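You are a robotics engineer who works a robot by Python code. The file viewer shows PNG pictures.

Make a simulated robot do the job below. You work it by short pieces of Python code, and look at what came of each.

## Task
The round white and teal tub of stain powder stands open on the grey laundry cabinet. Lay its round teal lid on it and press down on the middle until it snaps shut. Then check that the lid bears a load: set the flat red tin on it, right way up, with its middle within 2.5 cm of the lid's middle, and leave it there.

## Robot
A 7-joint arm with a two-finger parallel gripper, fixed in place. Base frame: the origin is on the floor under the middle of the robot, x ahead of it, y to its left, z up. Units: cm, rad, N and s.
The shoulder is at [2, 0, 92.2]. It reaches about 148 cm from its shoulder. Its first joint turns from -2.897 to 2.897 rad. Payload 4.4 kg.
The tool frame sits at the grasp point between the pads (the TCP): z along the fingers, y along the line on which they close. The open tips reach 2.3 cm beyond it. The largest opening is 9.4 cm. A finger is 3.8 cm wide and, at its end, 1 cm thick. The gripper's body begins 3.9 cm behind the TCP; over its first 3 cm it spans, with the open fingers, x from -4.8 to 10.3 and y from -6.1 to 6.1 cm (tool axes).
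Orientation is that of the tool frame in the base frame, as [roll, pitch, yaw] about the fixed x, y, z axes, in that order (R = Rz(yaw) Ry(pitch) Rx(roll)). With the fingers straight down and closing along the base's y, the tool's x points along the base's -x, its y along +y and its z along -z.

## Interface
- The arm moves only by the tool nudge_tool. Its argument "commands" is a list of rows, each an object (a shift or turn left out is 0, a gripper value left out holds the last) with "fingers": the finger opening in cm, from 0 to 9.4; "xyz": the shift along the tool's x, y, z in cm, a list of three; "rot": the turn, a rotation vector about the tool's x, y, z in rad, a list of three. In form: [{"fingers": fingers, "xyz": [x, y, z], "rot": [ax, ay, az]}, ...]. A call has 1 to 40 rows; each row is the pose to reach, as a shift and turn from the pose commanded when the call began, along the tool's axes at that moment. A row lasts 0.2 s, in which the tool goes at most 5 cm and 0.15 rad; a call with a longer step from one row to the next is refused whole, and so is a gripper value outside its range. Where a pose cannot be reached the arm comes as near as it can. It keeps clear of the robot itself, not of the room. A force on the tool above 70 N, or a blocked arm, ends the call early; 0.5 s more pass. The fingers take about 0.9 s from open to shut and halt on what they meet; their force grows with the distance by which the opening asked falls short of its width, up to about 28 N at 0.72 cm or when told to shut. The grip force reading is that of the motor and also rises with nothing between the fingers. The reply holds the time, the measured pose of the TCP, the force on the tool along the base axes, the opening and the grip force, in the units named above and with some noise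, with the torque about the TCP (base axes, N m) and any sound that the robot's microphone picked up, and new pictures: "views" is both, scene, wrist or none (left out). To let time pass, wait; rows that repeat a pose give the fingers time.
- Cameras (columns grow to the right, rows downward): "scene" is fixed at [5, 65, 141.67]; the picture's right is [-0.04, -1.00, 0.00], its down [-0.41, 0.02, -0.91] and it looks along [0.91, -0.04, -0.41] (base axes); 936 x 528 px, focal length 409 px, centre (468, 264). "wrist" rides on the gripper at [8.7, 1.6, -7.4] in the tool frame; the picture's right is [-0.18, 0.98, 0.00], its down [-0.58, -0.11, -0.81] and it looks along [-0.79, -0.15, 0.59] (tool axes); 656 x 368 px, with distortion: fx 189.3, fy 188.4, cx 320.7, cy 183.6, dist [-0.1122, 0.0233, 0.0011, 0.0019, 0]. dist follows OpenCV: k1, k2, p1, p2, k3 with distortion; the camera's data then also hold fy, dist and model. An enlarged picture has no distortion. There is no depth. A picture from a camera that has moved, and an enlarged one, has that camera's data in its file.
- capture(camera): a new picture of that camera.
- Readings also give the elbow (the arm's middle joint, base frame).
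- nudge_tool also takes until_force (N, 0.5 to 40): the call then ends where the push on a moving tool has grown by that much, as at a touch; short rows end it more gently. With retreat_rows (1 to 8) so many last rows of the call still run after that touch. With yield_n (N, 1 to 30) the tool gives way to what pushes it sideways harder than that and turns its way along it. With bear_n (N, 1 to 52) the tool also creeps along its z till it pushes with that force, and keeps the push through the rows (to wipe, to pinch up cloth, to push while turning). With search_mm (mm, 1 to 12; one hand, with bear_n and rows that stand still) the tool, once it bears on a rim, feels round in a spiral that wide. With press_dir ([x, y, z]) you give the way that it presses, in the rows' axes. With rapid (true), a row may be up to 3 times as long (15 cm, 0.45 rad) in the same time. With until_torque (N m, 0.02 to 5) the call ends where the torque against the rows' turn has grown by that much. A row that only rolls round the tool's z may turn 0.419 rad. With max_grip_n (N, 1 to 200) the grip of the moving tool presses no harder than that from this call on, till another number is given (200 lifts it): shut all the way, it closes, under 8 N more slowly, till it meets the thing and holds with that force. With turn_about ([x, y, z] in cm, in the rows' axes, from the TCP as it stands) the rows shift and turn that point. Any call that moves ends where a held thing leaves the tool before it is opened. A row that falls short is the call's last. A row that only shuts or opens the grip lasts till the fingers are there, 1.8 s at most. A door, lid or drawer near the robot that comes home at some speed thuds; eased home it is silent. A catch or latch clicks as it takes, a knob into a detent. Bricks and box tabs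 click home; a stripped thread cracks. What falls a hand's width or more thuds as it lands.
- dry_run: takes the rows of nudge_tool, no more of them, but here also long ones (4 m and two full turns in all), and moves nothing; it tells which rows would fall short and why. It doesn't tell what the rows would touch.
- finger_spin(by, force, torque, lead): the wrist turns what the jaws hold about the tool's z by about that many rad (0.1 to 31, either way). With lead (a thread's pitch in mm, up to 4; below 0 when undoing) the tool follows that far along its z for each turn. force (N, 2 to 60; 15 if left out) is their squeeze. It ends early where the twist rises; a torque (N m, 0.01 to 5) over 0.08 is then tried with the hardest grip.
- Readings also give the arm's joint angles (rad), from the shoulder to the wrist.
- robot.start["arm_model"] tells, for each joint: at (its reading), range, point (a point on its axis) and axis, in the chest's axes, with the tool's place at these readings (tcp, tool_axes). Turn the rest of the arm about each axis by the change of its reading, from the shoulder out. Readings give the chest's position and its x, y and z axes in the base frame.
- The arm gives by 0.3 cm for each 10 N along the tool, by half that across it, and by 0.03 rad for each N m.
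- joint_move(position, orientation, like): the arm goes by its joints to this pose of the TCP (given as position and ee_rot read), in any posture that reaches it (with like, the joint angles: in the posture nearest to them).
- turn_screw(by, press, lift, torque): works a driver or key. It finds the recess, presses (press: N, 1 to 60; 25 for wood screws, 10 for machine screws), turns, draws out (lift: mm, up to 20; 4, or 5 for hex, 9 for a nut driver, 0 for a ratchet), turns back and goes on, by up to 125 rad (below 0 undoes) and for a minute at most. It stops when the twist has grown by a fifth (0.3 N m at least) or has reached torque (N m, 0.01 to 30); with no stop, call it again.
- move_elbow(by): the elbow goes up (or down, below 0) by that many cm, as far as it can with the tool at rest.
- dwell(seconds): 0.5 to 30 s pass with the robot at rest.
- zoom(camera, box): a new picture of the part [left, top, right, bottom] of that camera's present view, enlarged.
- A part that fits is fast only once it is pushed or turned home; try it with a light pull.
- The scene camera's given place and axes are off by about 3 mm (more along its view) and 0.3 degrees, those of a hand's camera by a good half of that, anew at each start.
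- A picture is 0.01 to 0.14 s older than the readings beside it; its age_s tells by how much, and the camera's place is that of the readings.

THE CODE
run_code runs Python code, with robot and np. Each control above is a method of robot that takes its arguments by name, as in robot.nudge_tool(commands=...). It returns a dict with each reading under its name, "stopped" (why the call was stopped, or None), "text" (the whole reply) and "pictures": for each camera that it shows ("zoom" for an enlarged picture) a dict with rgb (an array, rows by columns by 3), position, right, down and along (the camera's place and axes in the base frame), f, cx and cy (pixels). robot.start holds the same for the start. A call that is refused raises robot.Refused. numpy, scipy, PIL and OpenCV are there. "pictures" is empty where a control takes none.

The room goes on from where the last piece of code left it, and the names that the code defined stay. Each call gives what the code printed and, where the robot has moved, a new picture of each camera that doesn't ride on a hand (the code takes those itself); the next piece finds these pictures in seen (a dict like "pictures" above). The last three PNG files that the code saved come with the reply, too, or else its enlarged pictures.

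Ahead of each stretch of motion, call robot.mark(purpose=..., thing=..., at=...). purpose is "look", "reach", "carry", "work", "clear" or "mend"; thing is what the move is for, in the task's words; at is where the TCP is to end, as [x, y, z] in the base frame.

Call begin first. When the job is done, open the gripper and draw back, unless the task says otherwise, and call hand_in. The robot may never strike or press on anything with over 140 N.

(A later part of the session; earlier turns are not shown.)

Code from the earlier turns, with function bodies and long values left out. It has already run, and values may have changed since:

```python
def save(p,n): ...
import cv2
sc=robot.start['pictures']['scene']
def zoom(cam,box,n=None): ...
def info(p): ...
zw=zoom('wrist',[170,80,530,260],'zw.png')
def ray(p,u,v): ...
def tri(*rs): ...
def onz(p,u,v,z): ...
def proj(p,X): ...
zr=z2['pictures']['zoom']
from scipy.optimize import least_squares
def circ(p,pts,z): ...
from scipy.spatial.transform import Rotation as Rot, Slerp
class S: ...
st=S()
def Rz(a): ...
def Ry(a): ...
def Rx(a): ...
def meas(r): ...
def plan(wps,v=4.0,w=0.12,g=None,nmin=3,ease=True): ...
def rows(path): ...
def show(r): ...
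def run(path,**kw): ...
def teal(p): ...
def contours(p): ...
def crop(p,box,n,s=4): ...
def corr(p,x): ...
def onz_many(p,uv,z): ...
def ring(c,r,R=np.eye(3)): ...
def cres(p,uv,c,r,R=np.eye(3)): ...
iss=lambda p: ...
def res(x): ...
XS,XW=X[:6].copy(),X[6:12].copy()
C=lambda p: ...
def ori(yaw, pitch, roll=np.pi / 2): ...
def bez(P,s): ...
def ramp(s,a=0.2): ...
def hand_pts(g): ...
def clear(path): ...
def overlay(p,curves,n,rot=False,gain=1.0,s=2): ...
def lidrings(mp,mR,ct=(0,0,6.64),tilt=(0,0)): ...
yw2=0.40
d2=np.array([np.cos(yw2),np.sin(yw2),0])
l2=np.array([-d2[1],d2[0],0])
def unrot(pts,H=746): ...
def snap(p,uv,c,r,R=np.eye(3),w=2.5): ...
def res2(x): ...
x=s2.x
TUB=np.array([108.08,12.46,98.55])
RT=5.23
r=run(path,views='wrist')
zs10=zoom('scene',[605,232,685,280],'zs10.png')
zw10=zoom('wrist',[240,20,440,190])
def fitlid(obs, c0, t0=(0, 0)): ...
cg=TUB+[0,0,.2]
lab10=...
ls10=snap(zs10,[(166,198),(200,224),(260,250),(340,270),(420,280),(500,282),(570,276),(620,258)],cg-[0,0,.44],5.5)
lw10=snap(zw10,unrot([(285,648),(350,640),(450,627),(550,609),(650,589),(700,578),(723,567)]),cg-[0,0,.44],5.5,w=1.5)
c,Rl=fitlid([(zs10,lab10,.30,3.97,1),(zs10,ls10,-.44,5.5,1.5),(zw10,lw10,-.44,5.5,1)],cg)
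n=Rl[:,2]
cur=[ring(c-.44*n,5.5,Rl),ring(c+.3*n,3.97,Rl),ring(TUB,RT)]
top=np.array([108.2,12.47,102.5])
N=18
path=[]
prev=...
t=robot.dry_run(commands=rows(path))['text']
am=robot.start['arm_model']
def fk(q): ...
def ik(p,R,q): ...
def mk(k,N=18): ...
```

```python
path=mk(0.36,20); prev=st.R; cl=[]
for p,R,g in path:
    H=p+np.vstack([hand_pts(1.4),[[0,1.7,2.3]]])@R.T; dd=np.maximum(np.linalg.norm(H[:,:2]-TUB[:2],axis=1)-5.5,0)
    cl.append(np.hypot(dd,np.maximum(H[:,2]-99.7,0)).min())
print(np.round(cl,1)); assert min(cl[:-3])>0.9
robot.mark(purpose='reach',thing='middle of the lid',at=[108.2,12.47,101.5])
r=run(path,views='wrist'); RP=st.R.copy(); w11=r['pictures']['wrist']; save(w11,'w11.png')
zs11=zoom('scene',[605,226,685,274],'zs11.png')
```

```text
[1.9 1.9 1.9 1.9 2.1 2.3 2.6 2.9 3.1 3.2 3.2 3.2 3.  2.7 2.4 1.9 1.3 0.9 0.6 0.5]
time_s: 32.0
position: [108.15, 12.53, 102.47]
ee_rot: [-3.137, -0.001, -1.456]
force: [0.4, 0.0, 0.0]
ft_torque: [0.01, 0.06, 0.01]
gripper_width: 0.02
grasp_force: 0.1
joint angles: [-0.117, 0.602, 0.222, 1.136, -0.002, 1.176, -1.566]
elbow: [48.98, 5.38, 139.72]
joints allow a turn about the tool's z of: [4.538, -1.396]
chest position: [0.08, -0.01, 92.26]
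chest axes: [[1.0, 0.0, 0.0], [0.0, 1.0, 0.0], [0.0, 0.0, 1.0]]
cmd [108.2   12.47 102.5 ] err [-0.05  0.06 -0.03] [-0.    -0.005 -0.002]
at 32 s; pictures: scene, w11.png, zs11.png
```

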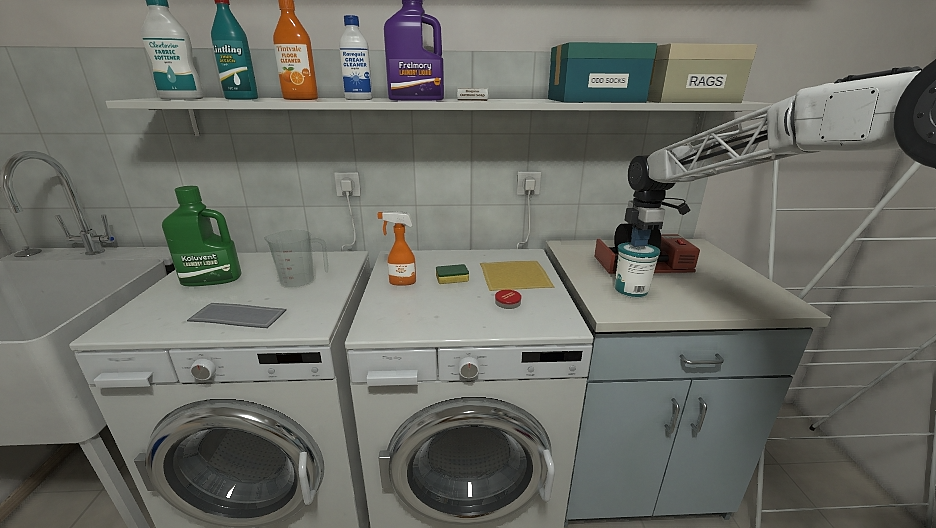

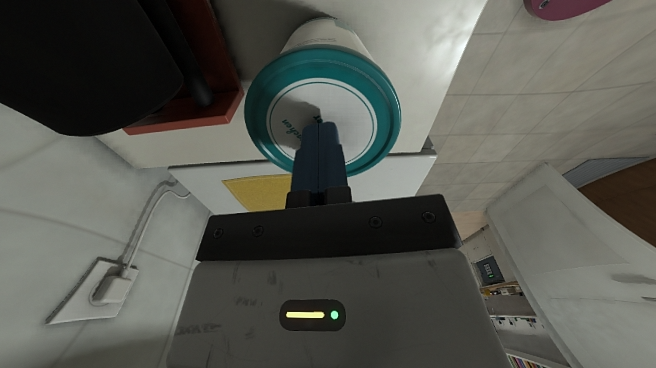

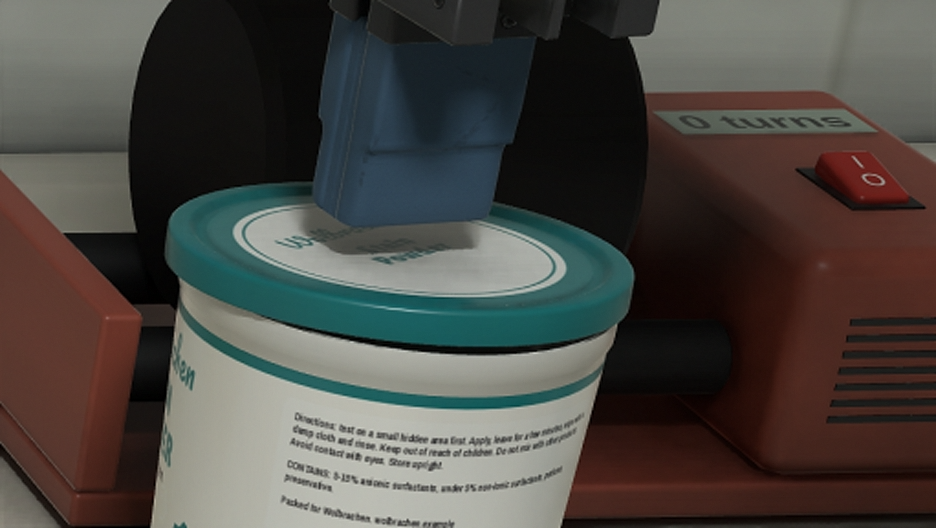

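```python
robot.mark(purpose='work',thing='middle of the lid',at=[108.0,12.47,101.0])
p0=st.p.copy()
path=[(p0+[0,0,-d],RP,None) for d in (0.25,0.5,0.65,0.75,0.85,0.95,1.05,1.15,1.25,1.35,1.45,1.55)]
r=run(path,views='wrist',until_force=2)
zs12=zoom('scene',[605,226,685,274],'zs12.png')
```

```text
time_s: 34.1
position: [108.25, 12.43, 101.67]
ee_rot: [-3.135, -0.001, -1.456]
force: [1.2, -0.2, 1.3]
ft_torque: [0.0, 0.01, 0.01]
gripper_width: 0.02
grasp_force: 0.2
joint angles: [-0.117, 0.604, 0.227, 1.14, -0.002, 1.166, -1.567]
elbow: [48.96, 5.4, 139.01]
joints allow a turn about the tool's z of: [4.538, -1.396]
chest position: [0.08, -0.01, 92.26]
chest axes: [[1.0, 0.0, 0.0], [0.0, 1.0, 0.0], [0.0, 0.0, 1.0]]
stopped in row 8: the force on the tool changed by as much as was asked; the commanded pose now lies on the row's line, as far along as the tool got
cmd [108.25  12.43 101.67] err [0. 0. 0.] [0. 0. 0.]
at 34 s; pictures: scene, zs12.png
```

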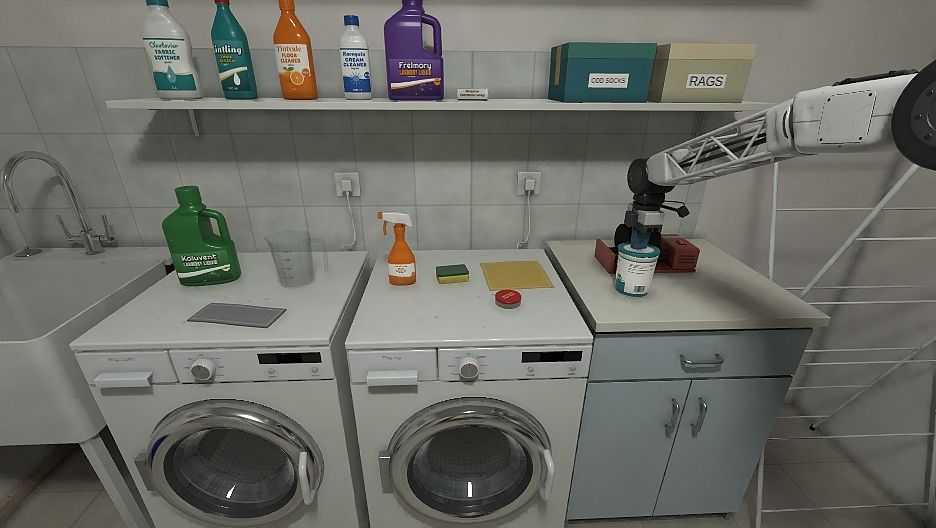

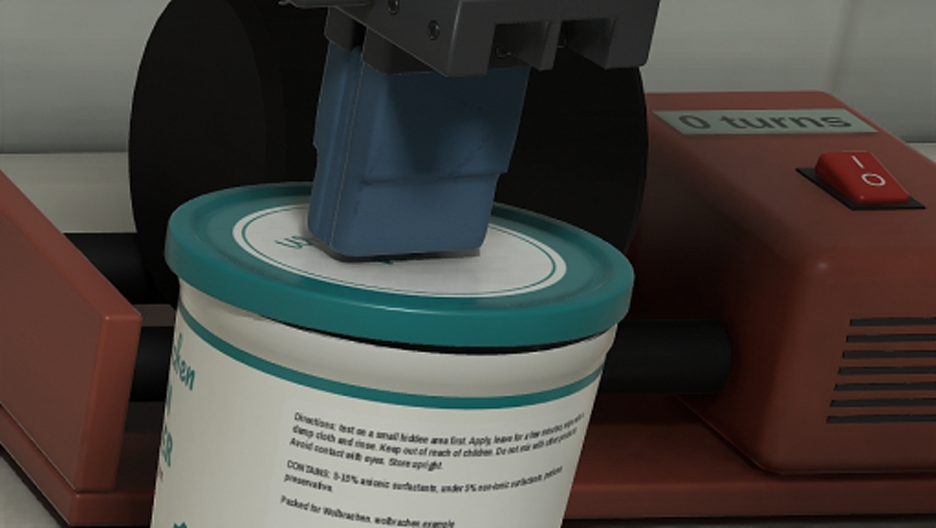

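```python
st.R=RP.copy(); p0=st.p.copy()
path=[(p0+[-d,0,0],RP,None) for d in (0.05,0.1,0.15,0.2,0.25,0.3,0.35,0.35)]
r=run(path,views='wrist',bear_n=3)
zs13=zoom('scene',[605,226,685,274],'zs13.png')
zt13=zoom('scene',[590,238,690,302],'zt13.png')
```

```text
time_s: 35.8
position: [107.81, 12.45, 101.39]
ee_rot: [-3.137, -0.001, -1.456]
force: [1.1, 0.9, -0.3]
ft_torque: [-0.02, 0.01, -0.03]
gripper_width: 0.02
grasp_force: 0.1
joint angles: [-0.117, 0.599, 0.23, 1.15, -0.002, 1.159, -1.566]
elbow: [48.72, 5.62, 139.43]
joints allow a turn about the tool's z of: [4.538, -1.396]
chest position: [0.08, -0.01, 92.26]
chest axes: [[1.0, 0.0, 0.0], [0.0, 1.0, 0.0], [0.0, 0.0, 1.0]]
cmd [107.81  12.45 101.39] err [0. 0. 0.] [0. 0. 0.]
at 36 s; pictures: scene, zs13.png, zt13.png
```

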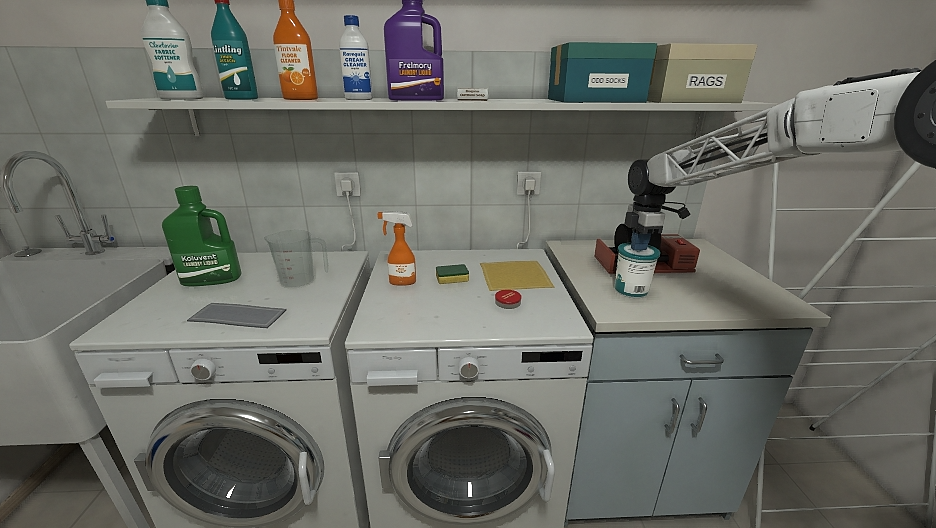

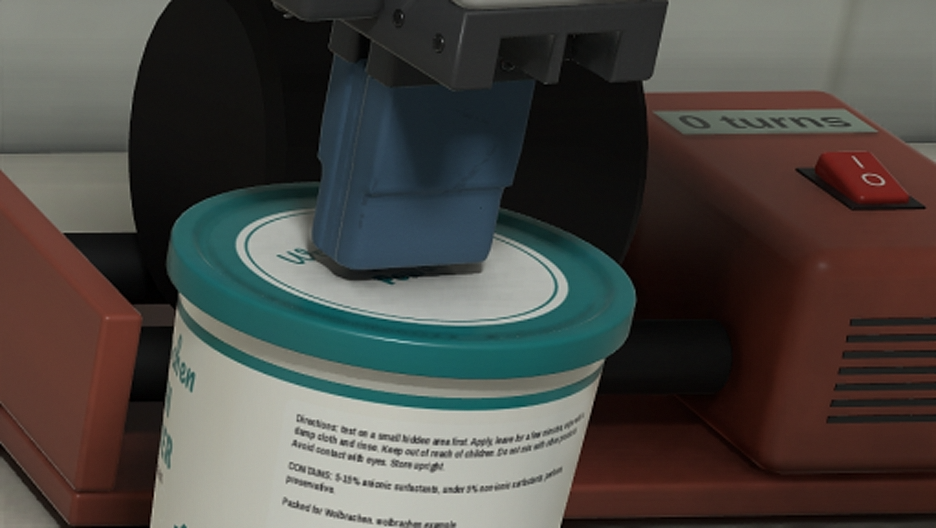

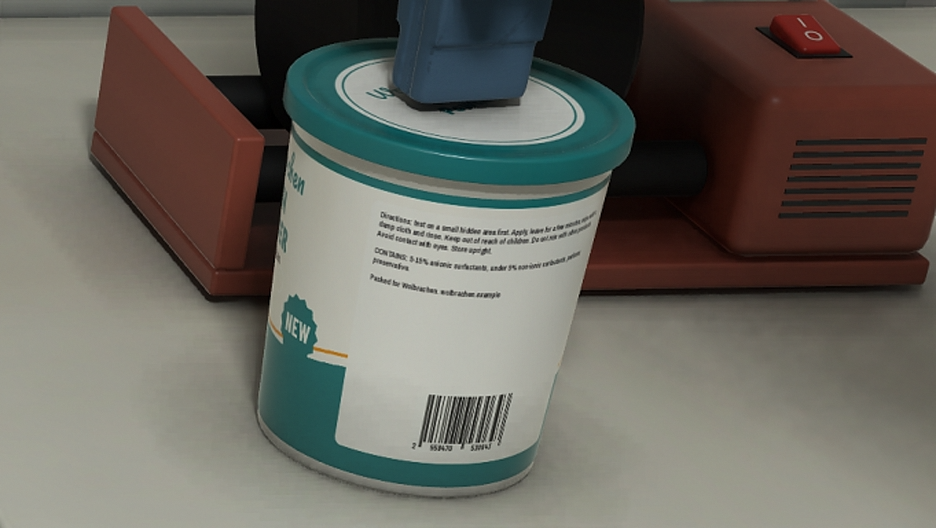

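```python
st.R=RP.copy(); p0=st.p.copy()
path=[(p0+[0.15,0,-d],RP,None) for d in np.arange(0.1,1.75,0.15)]
r=run(path,views='wrist',until_force=35)
zs14=zoom('scene',[605,226,685,274],'zs14.png')
```

```text
time_s: 38.4
position: [107.99, 12.48, 101.21]
ee_rot: [-3.135, 0.001, -1.454]
force: [0.7, 2.6, 23.5]
ft_torque: [0.08, 0.02, -0.04]
gripper_width: 0.02
grasp_force: 0.0
joint angles: [-0.117, 0.602, 0.232, 1.145, 0.0, 1.157, -1.569]
elbow: [49.13, 5.62, 138.97]
joints allow a turn about the tool's z of: [4.538, -1.396]
chest position: [0.06, -0.01, 92.26]
chest axes: [[1.0, 0.0, 0.0002], [0.0, 1.0, 0.0], [-0.0002, 0.0, 1.0]]
heard: snap
cmd [107.96  12.45  99.79] err [0.03 0.03 1.42] [ 0.002 -0.006 -0.   ]
at 38 s; pictures: scene, zs14.png
```

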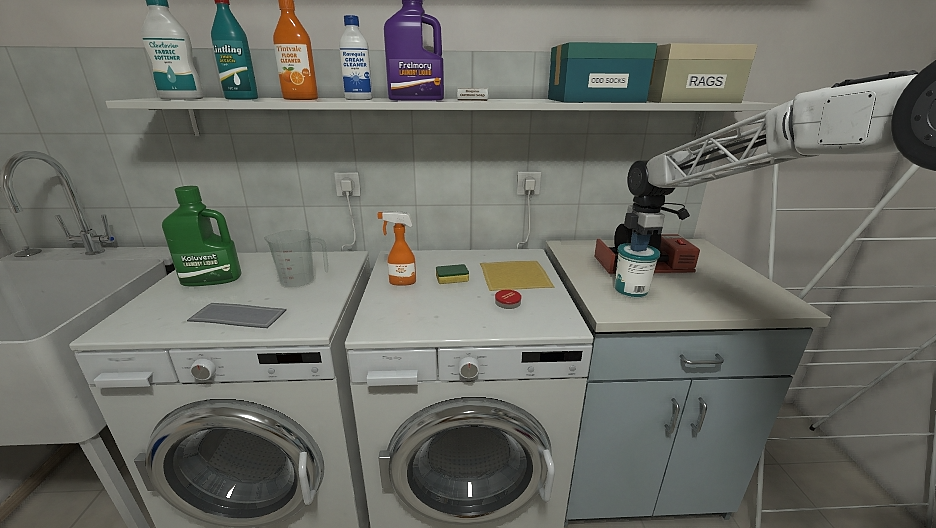

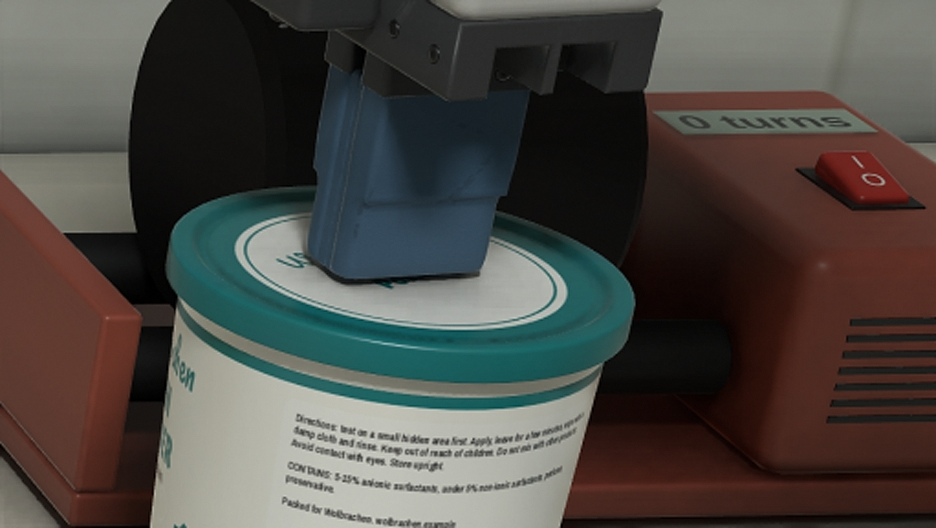

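```python
tin_s=[(325,240),(360,201),(440,187),(520,200),(578,250),(540,296),(460,309),(380,294)]
print(tri(ray(C(zr),452,247),ray(C(zw),541,185)))
for zz in (86.5,87,87.5,88):
    print(zz,circ(C(zr),tin_s,zz)[:2],circ(C(zw),[(513,192),(522,178),(545,170),(568,178),(558,193),(532,201)],zz)[:2])
for zz in (84.5,85,85.5): print(zz,circ(C(zr),[(326,312),(350,347),(400,369),(460,375),(520,366),(562,345),(573,322)],zz)[:2])
print('sponge',onz(C(sc),468,282,85),'spray',onz(C(sc),402,283,85))
```

```text
(array([103.96,  48.87,  86.89]), [0.35, 0.35])
86.5 (array([105.45,  48.73]), np.float64(7.4)) (array([104.19,  48.84]), np.float64(8.38))
87 (array([104.54,  48.88]), np.float64(7.33)) (array([103.52,  48.3 ]), np.float64(8.25))
87.5 (array([103.63,  49.03]), np.float64(7.26)) (array([102.84,  47.75]), np.float64(8.13))
88 (array([102.72,  49.18]), np.float64(7.19)) (array([102.16,  47.2 ]), np.float64(8.0))
84.5 (array([105.07,  48.79]), np.float64(7.24))
85 (array([104.19,  48.93]), np.float64(7.17))
85.5 (array([103.31,  49.07]), np.float64(7.11))
sponge [117.253  59.481  85.   ] spray [117.198  79.615  85.   ]
at 38 s; pictures: none, as the robot has not moved
```

```python
tp=np.array([104.2,48.6,93.0]); N=17; path=[]
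for i in range(1,N+1):
    s=i/N; p=bez([st.p,st.p+[0,0,8],st.p+[0,4,10],tp+[0,-3,14],tp],ramp(s,.25)); path.append((p,RP,9.4 if i>3 else None))
print(np.array([p for p,_,_ in path])[:6], np.linalg.norm(np.diff([p for p,_,_ in path],axis=0),axis=1).max())
t=robot.dry_run(commands=rows(path))['text']; print(t); assert 'every row' in t
robot.mark(purpose='reach',thing='flat red tin',at=[104.2,48.9,87.7])
r=run(path,views='wrist'); w15=r['pictures']['wrist']
zw15=zoom('wrist',[220,30,420,170],'zw15.png')
zs15=zoom('scene',[460,255,560,320],'zs15.png')
zl15=zoom('scene',[605,232,685,280],'zl15.png')
```

```text
[[107.96   12.452 100.082]
 [107.959  12.487 100.922]
 [107.952  12.661 102.202]
 [107.917  13.211 103.742]
 [107.817  14.453 105.211]
 [107.634  16.424 106.261]] 4.923233952810425
every row is in reach
time_s: 42.2
position: [104.37, 48.72, 93.28]
ee_rot: [3.141, -0.001, -1.458]
force: [-0.5, 0.4, -0.1]
ft_torque: [-0.01, 0.0, 0.01]
gripper_width: 9.42
grasp_force: 0.0
joint angles: [-0.445, 0.759, 0.227, 0.998, -0.002, 1.159, -1.239]
elbow: [50.85, 23.5, 131.64]
joints allow a turn about the tool's z of: [4.189, -1.745]
chest position: [0.08, -0.01, 92.26]
chest axes: [[1.0, 0.0001, 0.0], [-0.0001, 1.0, 0.0], [0.0, 0.0, 1.0]]
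cmd [104.2  48.6  93. ] err [0.17 0.12 0.28] [-0.001  0.    -0.004]
at 42 s; pictures: scene, zw15.png, zs15.png, zl15.png
```

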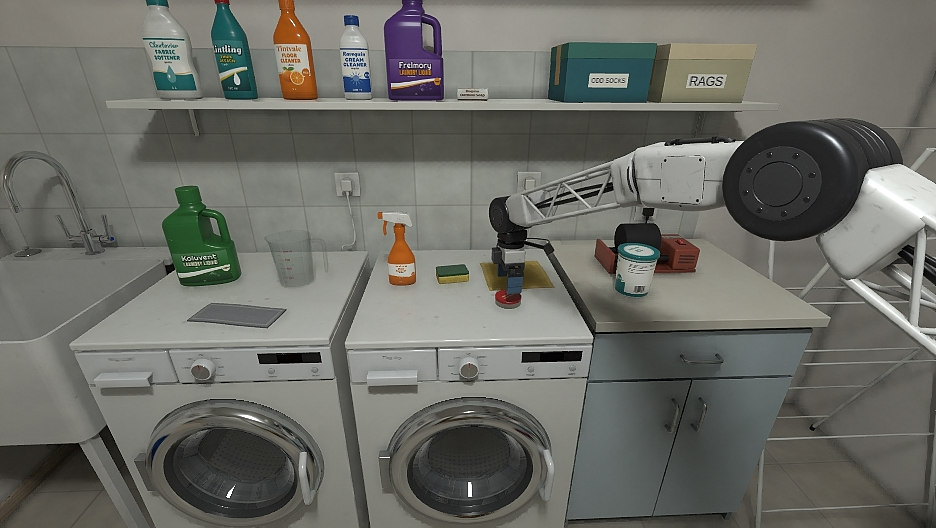

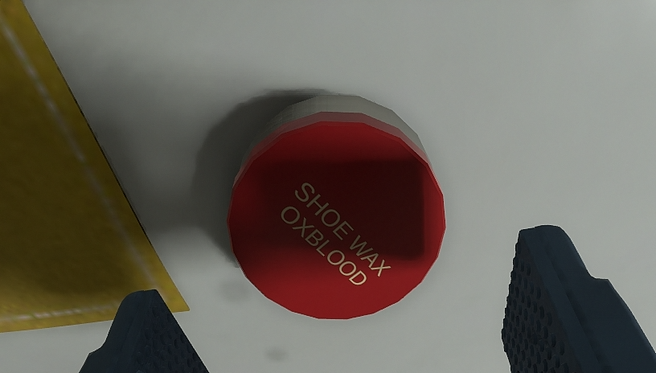

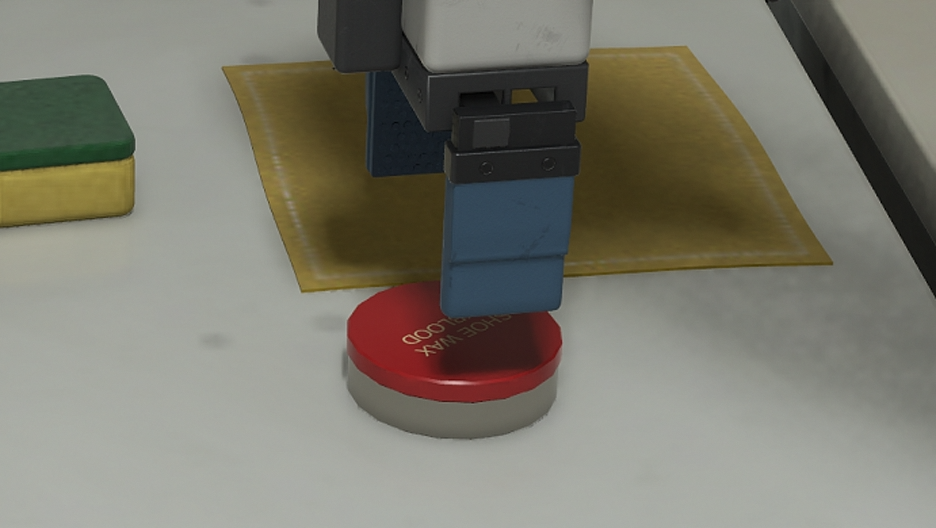

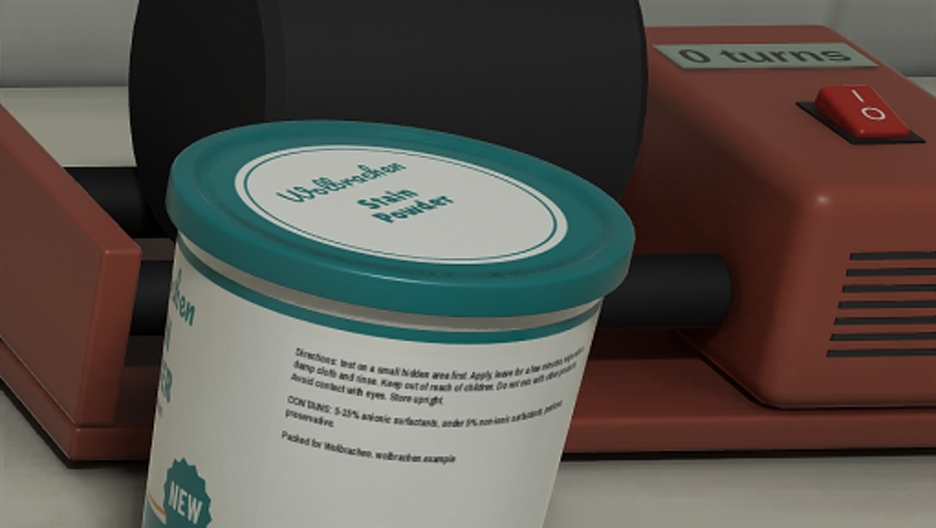

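```python
tw_=[(227,220),(245,275),(290,311),(340,319),(400,300),(440,250),(443,200),(410,148),(350,123),(290,130),(245,168)]
for zz in (87,87.2,87.4,87.6): print(zz,circ(C(zr),tin_s,zz)[:2],circ(C(zw15),tw_,zz)[:2])
print('cloth corner',tri(ray(C(zr),272,201),ray(C(zw15),189,310)))
cs=contours(zl15); lab15=cs[1][::25]
for zz in (98.6,98.7,98.8): a=circ(C(zl15),lab15,zz); print(zz,a[0],a[1],a[2].std())
```

```text
87 (array([104.54,  48.88]), np.float64(7.33)) (array([104.33,  49.06]), np.float64(7.45))
87.2 (array([104.18,  48.94]), np.float64(7.3)) (array([104.32,  48.93]), np.float64(7.34))
87.4 (array([103.81,  49.  ]), np.float64(7.28)) (array([104.31,  48.8 ]), np.float64(7.23))
87.6 (array([103.45,  49.06]), np.float64(7.25)) (array([104.3 ,  48.67]), np.float64(7.12))
cloth corner (array([111.38,  53.45,  85.01]), [0.11, 0.11])
98.6 [108.38  12.35] 7.99 0.026129650221341564
98.7 [108.14  12.47] 7.98 0.026129650221341564
98.8 [107.9   12.59] 7.96 0.02539111419655875
at 42 s; pictures: none, as the robot has not moved
```

```python
g2=np.array([104.28,48.92,87.8])
path=plan([(g2,RP)],v=1.5)+[(g2,RP,0.0)]
r=run(path,views='wrist',max_grip_n=20); r16=r
zs16=zoom('scene',[460,255,560,320],'zs16.png')
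zw16=zoom('wrist',[200,60,460,220],'zw16.png')
```

```text
time_s: 45.5
position: [104.24, 48.91, 87.8]
ee_rot: [3.139, -0.001, -1.456]
force: [0.3, 0.8, 0.5]
ft_torque: [0.0, -0.01, -0.01]
gripper_width: 7.03
grasp_force: 16.3
joint angles: [-0.447, 0.784, 0.25, 1.004, 0.0, 1.107, -1.239]
elbow: [52.03, 23.8, 129.12]
joints allow a turn about the tool's z of: [4.189, -1.745]
chest position: [0.08, -0.01, 92.26]
chest axes: [[1.0, 0.0, 0.0], [0.0, 1.0, 0.0], [0.0, 0.0, 1.0]]
cmd [104.28  48.92  87.8 ] err [-0.04 -0.01  0.  ] [-0.001  0.002 -0.002]
at 46 s; pictures: scene, zs16.png, zw16.png
```

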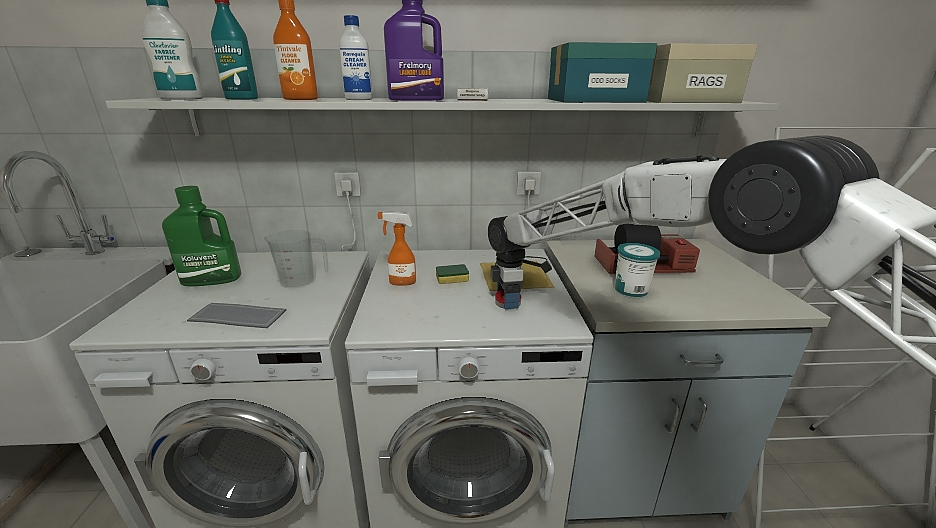

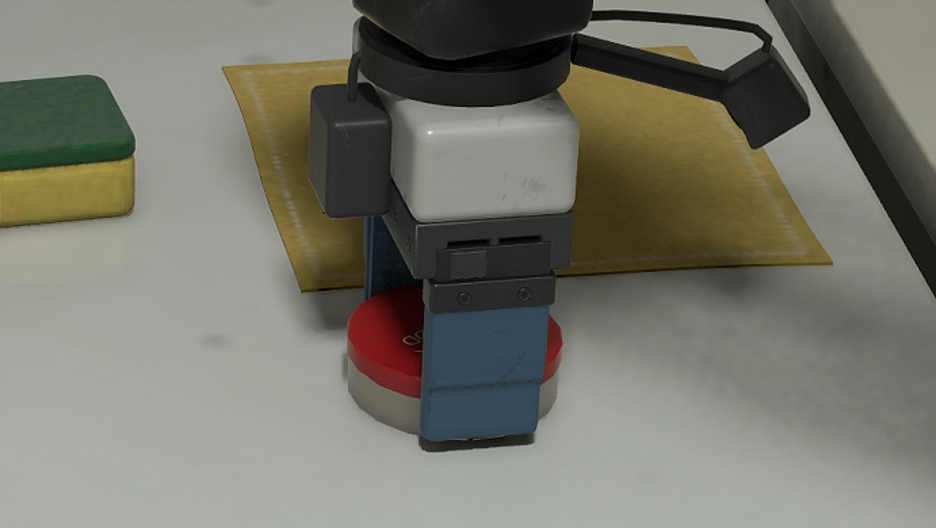

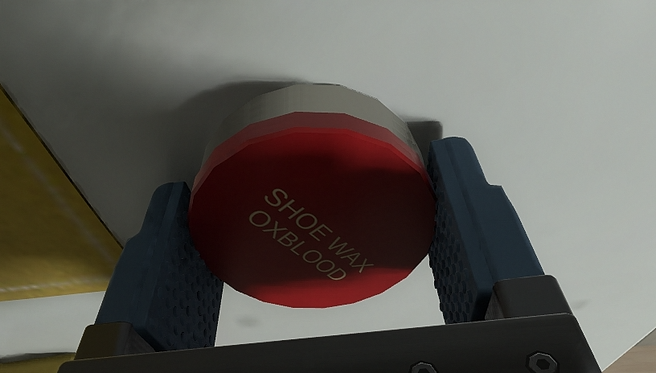

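```python
tp=np.array([108.08,12.48,102.8]); N=21; path=[]
for i in range(1,N+1):
    s=i/N; p=bez([st.p,st.p+[0,0,20],tp+[-1,10,8],tp+[0,0,5],tp],ramp(s,.3)); path.append((p,RP,None))
P=np.array([p for p,_,_ in path]); print(np.linalg.norm(np.diff(P,axis=0),axis=1).max())
print(np.hypot(np.maximum(np.linalg.norm(P[:,:2]-TUB[:2],axis=1)-11,0),np.maximum(P[:,2]-2.8-99,0)).round(1))
t=robot.dry_run(commands=rows(path))['text']; print(t); assert 'every row' in t
robot.mark(purpose='carry',thing='flat red tin',at=[108.08,12.48,101.7])
r=run(path,views='wrist')
zs17=zoom('scene',[600,218,690,274],'zs17.png')
zw17=zoom('wrist',[190,20,460,220],'zw17.png')
```

```text
4.22554574382259
[25.7 25.6 25.3 24.6 23.2 20.8 17.6 14.2 10.9  8.1  6.2  5.9  5.6  5.1  4.3  3.4  2.6  1.9  1.4  1.1  1. ]
every row is in reach
time_s: 47.4
position: [105.16, 41.0, 102.32]
ee_rot: [-3.139, 0.003, -1.455]
force: [0.6, 0.2, 0.1]
ft_torque: [0.03, -0.01, -0.02]
gripper_width: 5.28
grasp_force: 0.0
joint angles: [-0.379, 0.681, 0.208, 1.021, 0.003, 1.23, -1.309]
elbow: [48.92, 18.47, 136.47]
joints allow a turn about the tool's z of: [4.189, -1.571]
chest position: [0.08, -0.01, 92.26]
chest axes: [[1.0, 0.0, 0.0], [0.0, 1.0, 0.0], [0.0, 0.0, 1.0]]
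stopped in row 7: the held thing left the tool; the commanded pose is now the measured one
cmd [105.16  41.   102.32] err [0. 0. 0.] [0. 0. 0.]
at 48 s; pictures: scene, zs17.png, zw17.png
```

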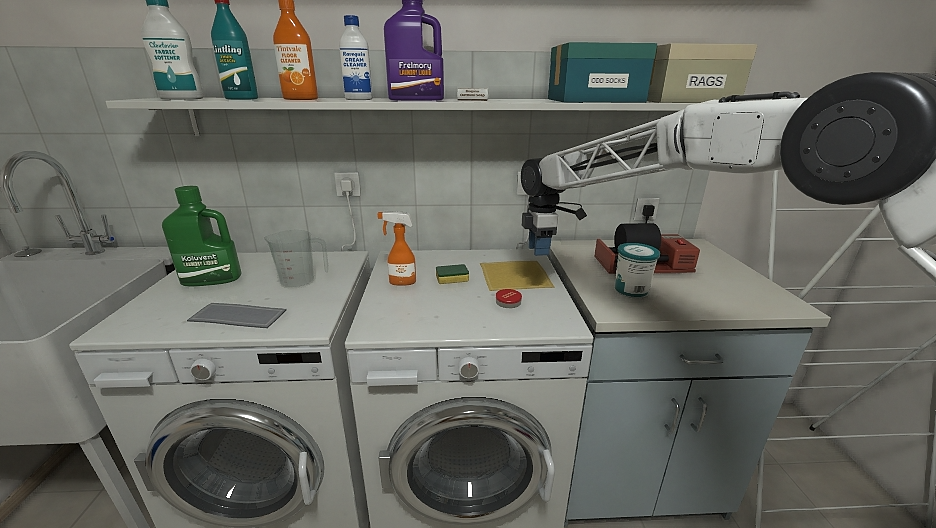

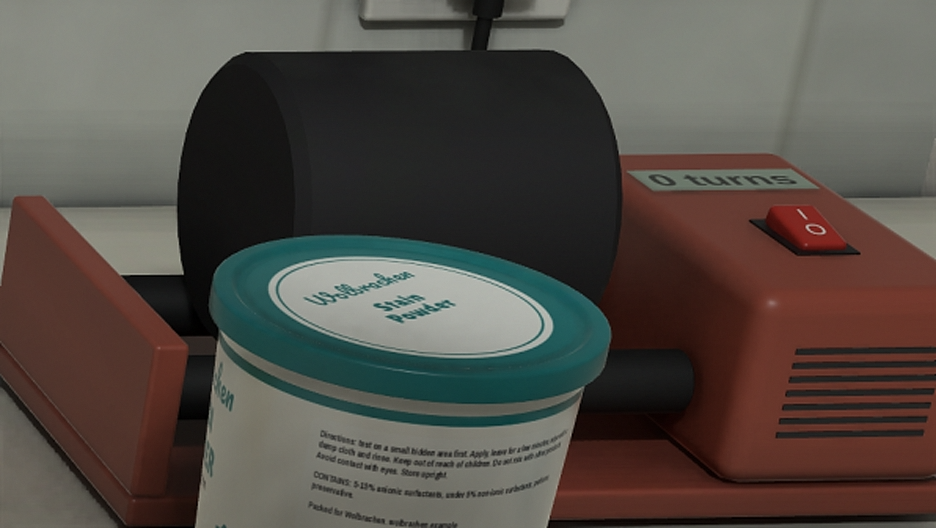

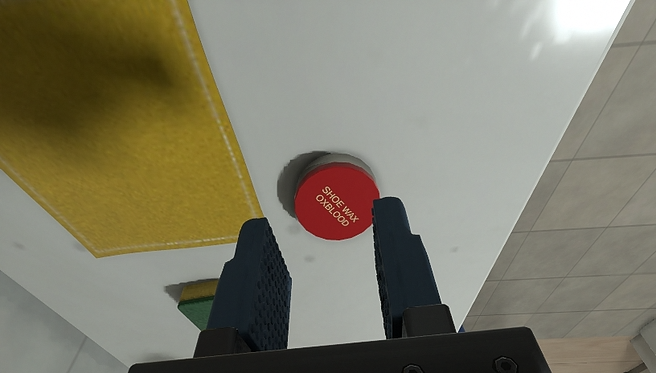

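```python
print(P[:9])
zr2=zoom('scene',[470,270,550,325],'zr2.png')
zw18=zoom('wrist',[280,90,380,160],'zw18.png')
def redc(p):
    a=cv2.GaussianBlur(np.asarray(p['rgb']).astype(np.float32),(0,0),1.0)
    m=((a[...,0]>1.8*a[...,1])&(a[...,0]>25)).astype(np.uint8)
    cs,_=cv2.findContours(m,cv2.RETR_EXTERNAL,cv2.CHAIN_APPROX_NONE); return max(cs,key=cv2.contourArea)[:,0,:].astype(float)
for p in (zr,zr2,zw18):
    a=circ(C(p),redc(p)[::10],86.9); print(a[0],a[1],a[2].std())
```

```text
[[104.28   48.915  88.229]
 [104.288  48.848  89.481]
 [104.318  48.565  91.451]
 [104.394  47.844  93.978]
 [104.543  46.435  96.846]
 [104.787  44.116  99.809]
 [105.127  40.888 102.513]
 [105.512  37.227 104.589]
 [105.916  33.369 106.08 ]]
[104.09  48.96] 8.08 0.22547702519079166
[104.43  48.76] 8.09 0.22552771448316503
[104.72  48.49] 6.5 1.042112150318795
at 49 s; pictures: zr2.png, zw18.png
```

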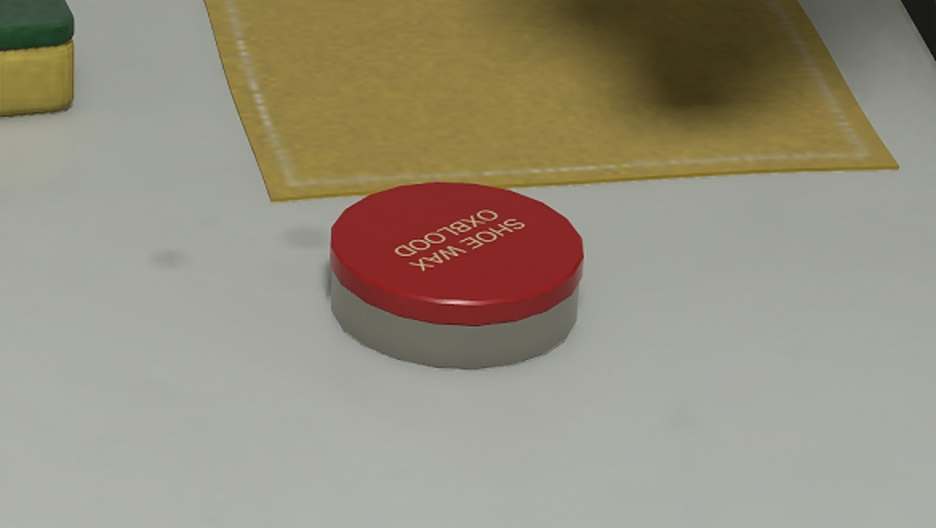

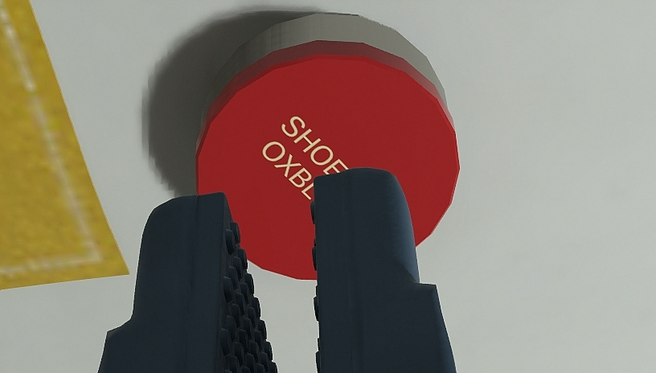

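```python
g3=np.array([104.62,48.72,87.5]); N=14; path=[]
for i in range(1,N+1):
    s=i/N; p=bez([st.p,g3+[0,0,10],g3+[0,0,3],g3],ramp(s,.35)); path.append((p,RP,9.4))
robot.mark(purpose='mend',thing='flat red tin',at=g3.tolist())
r=run(path,views='wrist',max_grip_n=200)
zs19=zoom('scene',[460,255,560,320],'zs19.png')
zw19=zoom('wrist',[200,60,460,220],'zw19.png')
```

```text
time_s: 51.8
position: [104.71, 48.63, 87.52]
ee_rot: [3.14, 0.002, -1.454]
force: [-0.5, 0.1, -0.2]
ft_torque: [0.0, 0.0, 0.02]
gripper_width: 9.41
grasp_force: 0.0
joint angles: [-0.443, 0.789, 0.257, 0.991, 0.002, 1.107, -1.244]
elbow: [52.34, 23.68, 129.02]
joints allow a turn about the tool's z of: [4.189, -1.745]
chest position: [0.08, -0.01, 92.26]
chest axes: [[1.0, 0.0, 0.0], [0.0, 1.0, 0.0], [0.0, 0.0, 1.0]]
cmd [104.62  48.72  87.5 ] err [ 0.09 -0.09  0.02] [ 0.002  0.002 -0.   ]
at 52 s; pictures: scene, zs19.png, zw19.png
```

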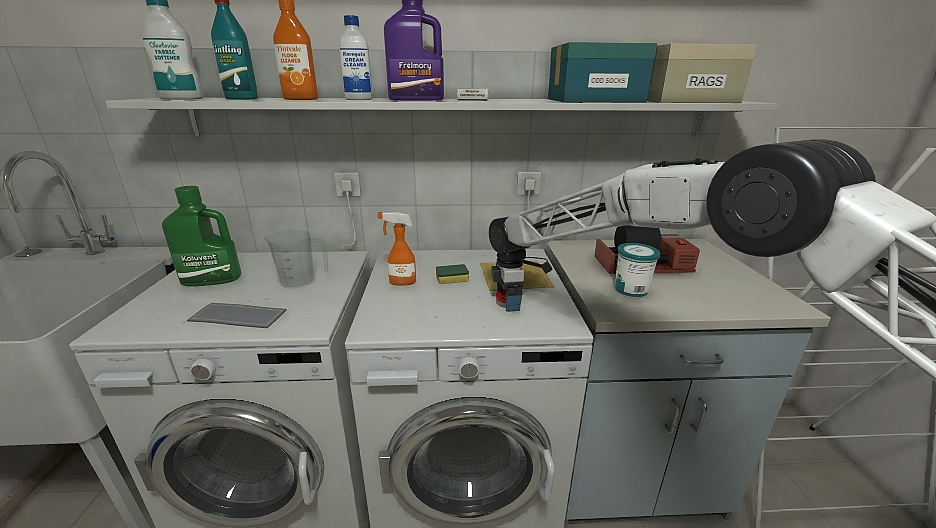

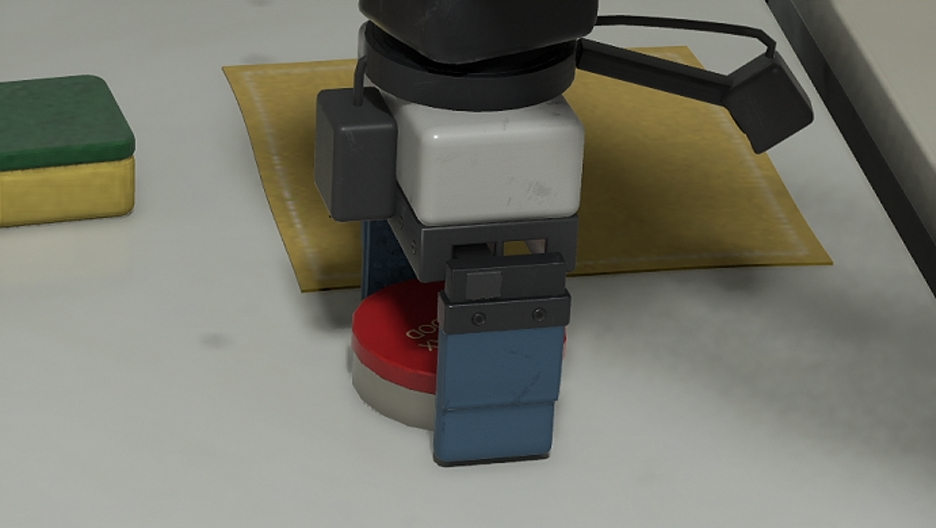

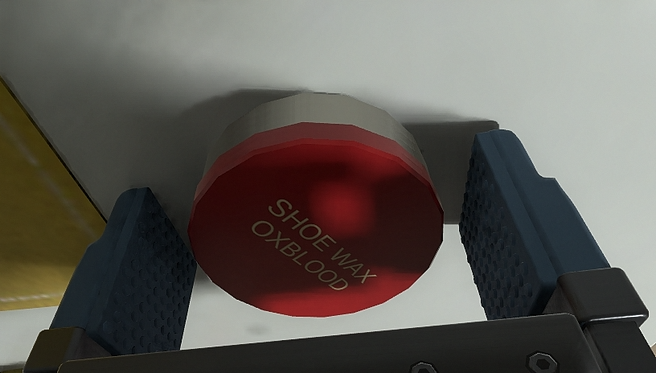

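```python
r=run([(g3,RP,0.0)],views='wrist'); zw20=zoom('wrist',[200,60,460,220],'zw20.png')
if r['grasp_force']>22 and 6.5<r['gripper_width']<7.5:
    robot.mark(purpose='carry',thing='flat red tin',at=[108.08,12.48,101.4])
    r=run([(g3+[0,0,d],RP,0.0) for d in (0.15,0.45,0.85,1.25,1.5)],views='wrist')
    zw21=zoom('wrist',[200,60,460,220],'zw21.png')
    zs21=zoom('scene',[460,255,560,320],'zs21.png')
```

```text
time_s: 53.0
position: [104.7, 48.64, 87.53]
ee_rot: [3.14, 0.002, -1.454]
force: [0.4, -0.2, -0.4]
mean force: [-0.05, 0.12, 0.1]
ft_torque: [0.0, -0.01, -0.05]
gripper_width: 7.02
grasp_force: 28.0
joint angles: [-0.443, 0.789, 0.257, 0.99, 0.002, 1.107, -1.244]
elbow: [52.34, 23.68, 129.02]
joints allow a turn about the tool's z of: [4.189, -1.745]
chest position: [0.08, -0.01, 92.26]
chest axes: [[1.0, 0.0, 0.0], [0.0, 1.0, 0.0], [0.0, 0.0, 1.0]]
cmd [104.62  48.72  87.5 ] err [ 0.08 -0.08  0.03] [ 0.002  0.002 -0.   ]
time_s: 54.5
position: [104.7, 48.64, 88.99]
ee_rot: [3.14, 0.002, -1.454]
force: [1.0, 0.1, -1.4]
ft_torque: [0.01, 0.0, -0.02]
gripper_width: 7.02
grasp_force: 28.0
joint angles: [-0.443, 0.784, 0.25, 0.984, 0.002, 1.126, -1.244]
elbow: [52.11, 23.88, 129.31]
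joints allow a turn about the tool's z of: [4.189, -1.745]
chest position: [0.08, -0.01, 92.26]
chest axes: [[1.0, 0.0, 0.0], [0.0, 1.0, 0.0], [0.0, 0.0, 1.0]]
cmd [104.62  48.72  89.  ] err [ 0.08 -0.08 -0.01] [ 0.002  0.002 -0.   ]
at 54 s; pictures: scene, zw20.png, zw21.png, zs21.png
```

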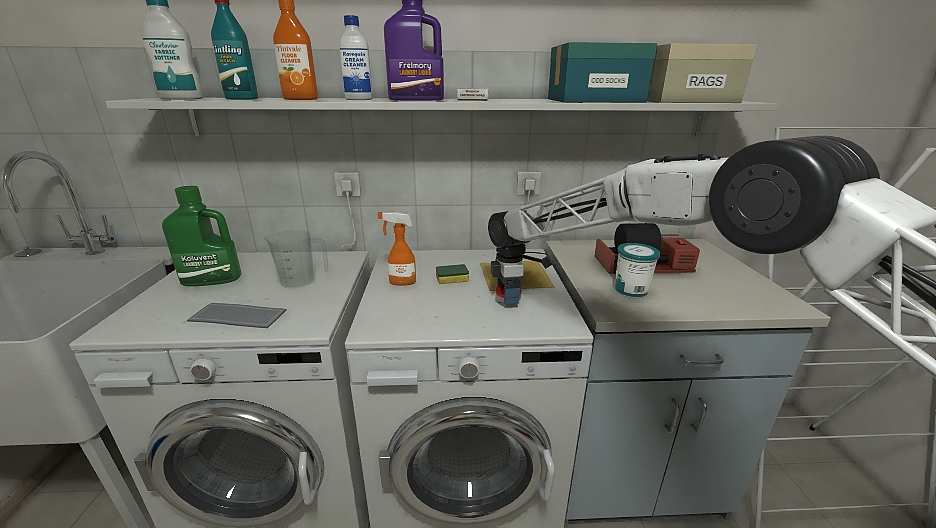

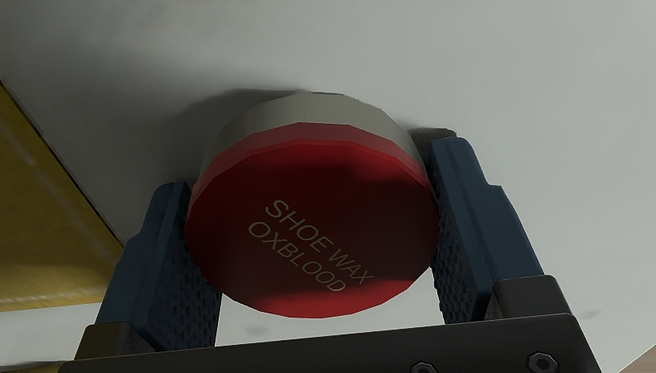

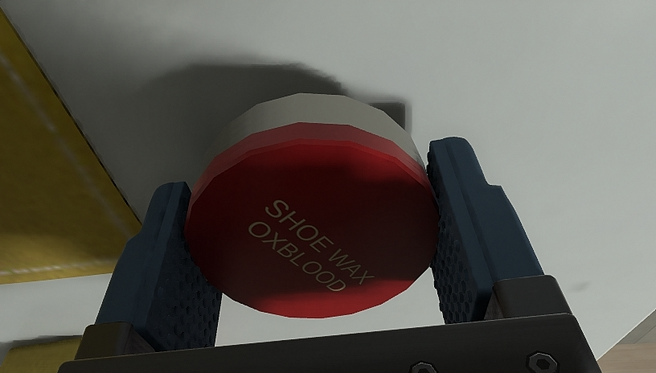

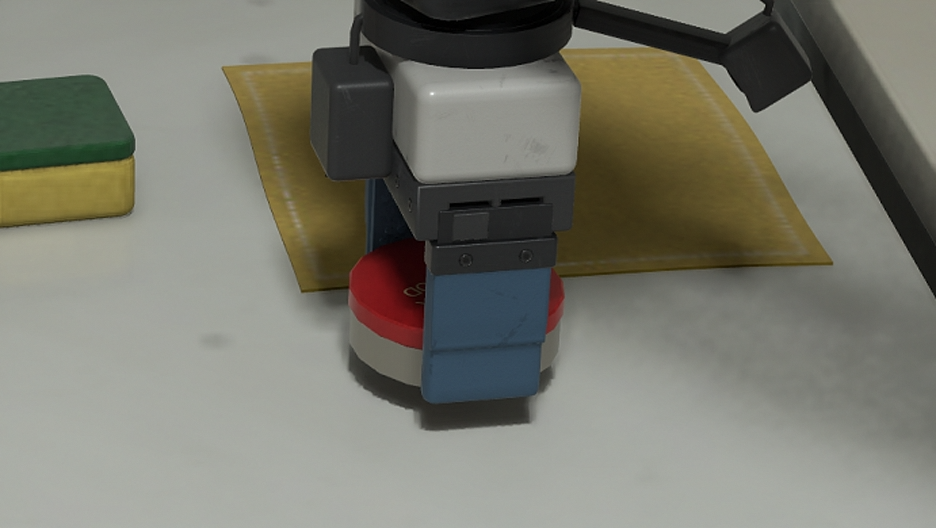

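```python
tp=np.array([108.08,12.48,102.5]); N=28; path=[]
for i in range(1,N+1):
    s=i/N; p=bez([st.p,st.p+[0.5,-6,12],tp+[-1,14,7],tp+[0,1,4],tp],ramp(s,.35)); path.append((p,RP,0.0))
P=np.array([p for p,_,_ in path]); print(np.linalg.norm(np.diff(P,axis=0),axis=1).max())
cl=np.hypot(np.maximum(np.linalg.norm(P[:,:2]-TUB[:2],axis=1)-11,0),np.maximum(P[:,2]-2.55-99,0)); print(cl.round(1))
cam=P+RP@np.array([10.3,0,-3.9]); cl2=np.hypot(np.maximum(np.linalg.norm(cam[:,:2]-TUB[:2],axis=1)-8,0),np.maximum(cam[:,2]-99,0)); print(cl2.min())
t=robot.dry_run(commands=rows(path))['text']; print(t); assert 'every row' in t and cl[:-6].min()>2 and cl2.min()>3
r=run(path,views='wrist')
zs22=zoom('scene',[600,218,690,274],'zs22.png')
zw22=zoom('wrist',[190,20,460,220],'zw22.png')
```

```text
3.022283752268205
[25.4 25.1 24.8 24.2 23.5 22.4 21.1 19.4 17.4 15.  12.4  9.8  7.5  5.5  4.3  4.2  4.3  4.2  3.8  3.4  2.9  2.5  2.   1.7  1.3  1.1  1.   1. ]
7.743321219310223
every row is in reach
time_s: 60.1
position: [108.31, 12.48, 102.42]
ee_rot: [3.14, 0.002, -1.454]
force: [0.5, -0.6, -1.4]
ft_torque: [-0.01, -0.01, 0.02]
gripper_width: 7.02
grasp_force: 27.7
joint angles: [-0.117, 0.59, 0.257, 1.112, 0.002, 1.187, -1.571]
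elbow: [49.0, 5.73, 138.97]
joints allow a turn about the tool's z of: [4.538, -1.396]
chest position: [0.08, -0.01, 92.26]
chest axes: [[1.0, 0.0, 0.0], [0.0, 1.0, 0.0], [0.0, 0.0, 1.0]]
cmd [108.08  12.48 102.5 ] err [ 0.23  0.   -0.08] [ 0.002  0.002 -0.   ]
at 60 s; pictures: scene, zs22.png, zw22.png
```

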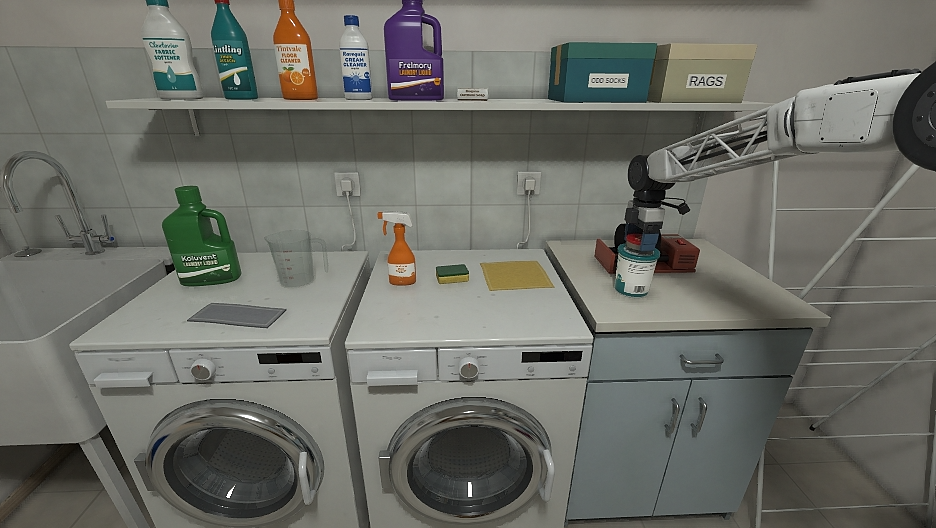

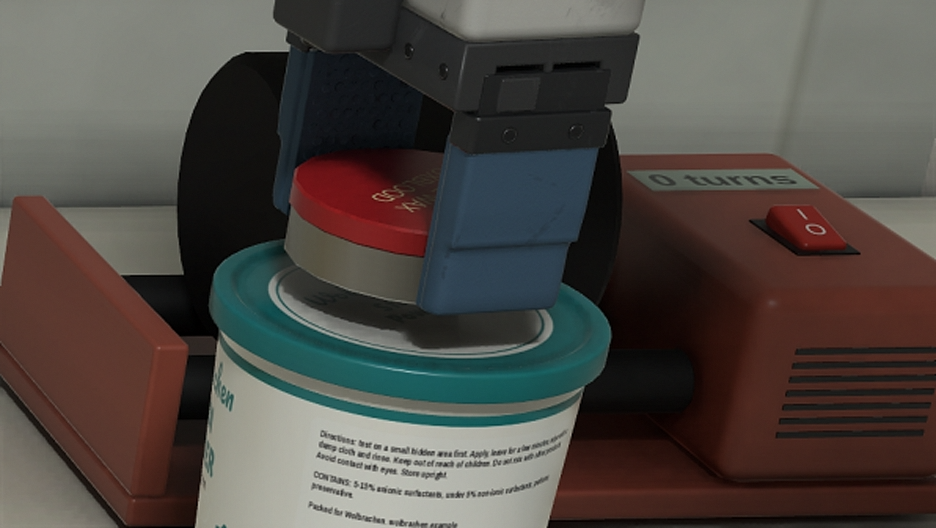

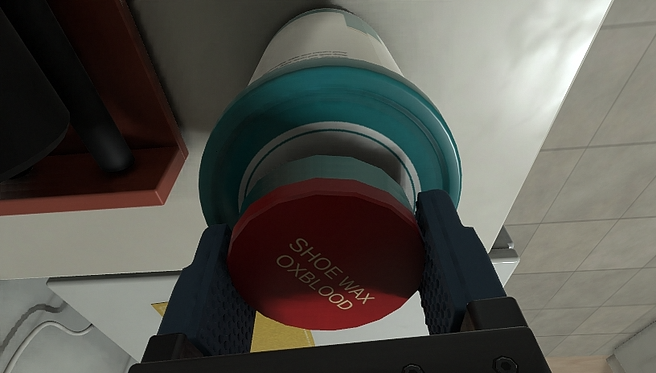

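```python
p0=st.p.copy()
path=[(p0+[-0.1,0,-d],RP,0.0) for d in (0.25,0.5,0.7,0.85,1.0,1.12,1.24,1.36,1.48,1.6)]
r=run(path,views='wrist',until_force=2.5)
zs23=zoom('scene',[600,218,690,274],'zs23.png')
```

```text
time_s: 62.4
position: [108.07, 12.47, 101.38]
ee_rot: [3.14, 0.0, -1.454]
force: [-1.5, -0.2, 0.2]
ft_torque: [0.0, 0.01, -0.02]
gripper_width: 7.02
grasp_force: 27.4
joint angles: [-0.117, 0.59, 0.264, 1.119, 0.0, 1.173, -1.569]
elbow: [49.05, 5.76, 138.97]
joints allow a turn about the tool's z of: [4.538, -1.396]
chest position: [0.08, -0.01, 92.26]
chest axes: [[1.0, 0.0, 0.0], [0.0, 1.0, 0.0], [0.0, 0.0, 1.0]]
stopped in row 9: the force on the tool changed by as much as was asked; the commanded pose now lies on the row's line, as far along as the tool got
cmd [108.07  12.47 101.38] err [0. 0. 0.] [0. 0. 0.]
at 62 s; pictures: scene, zs23.png
```

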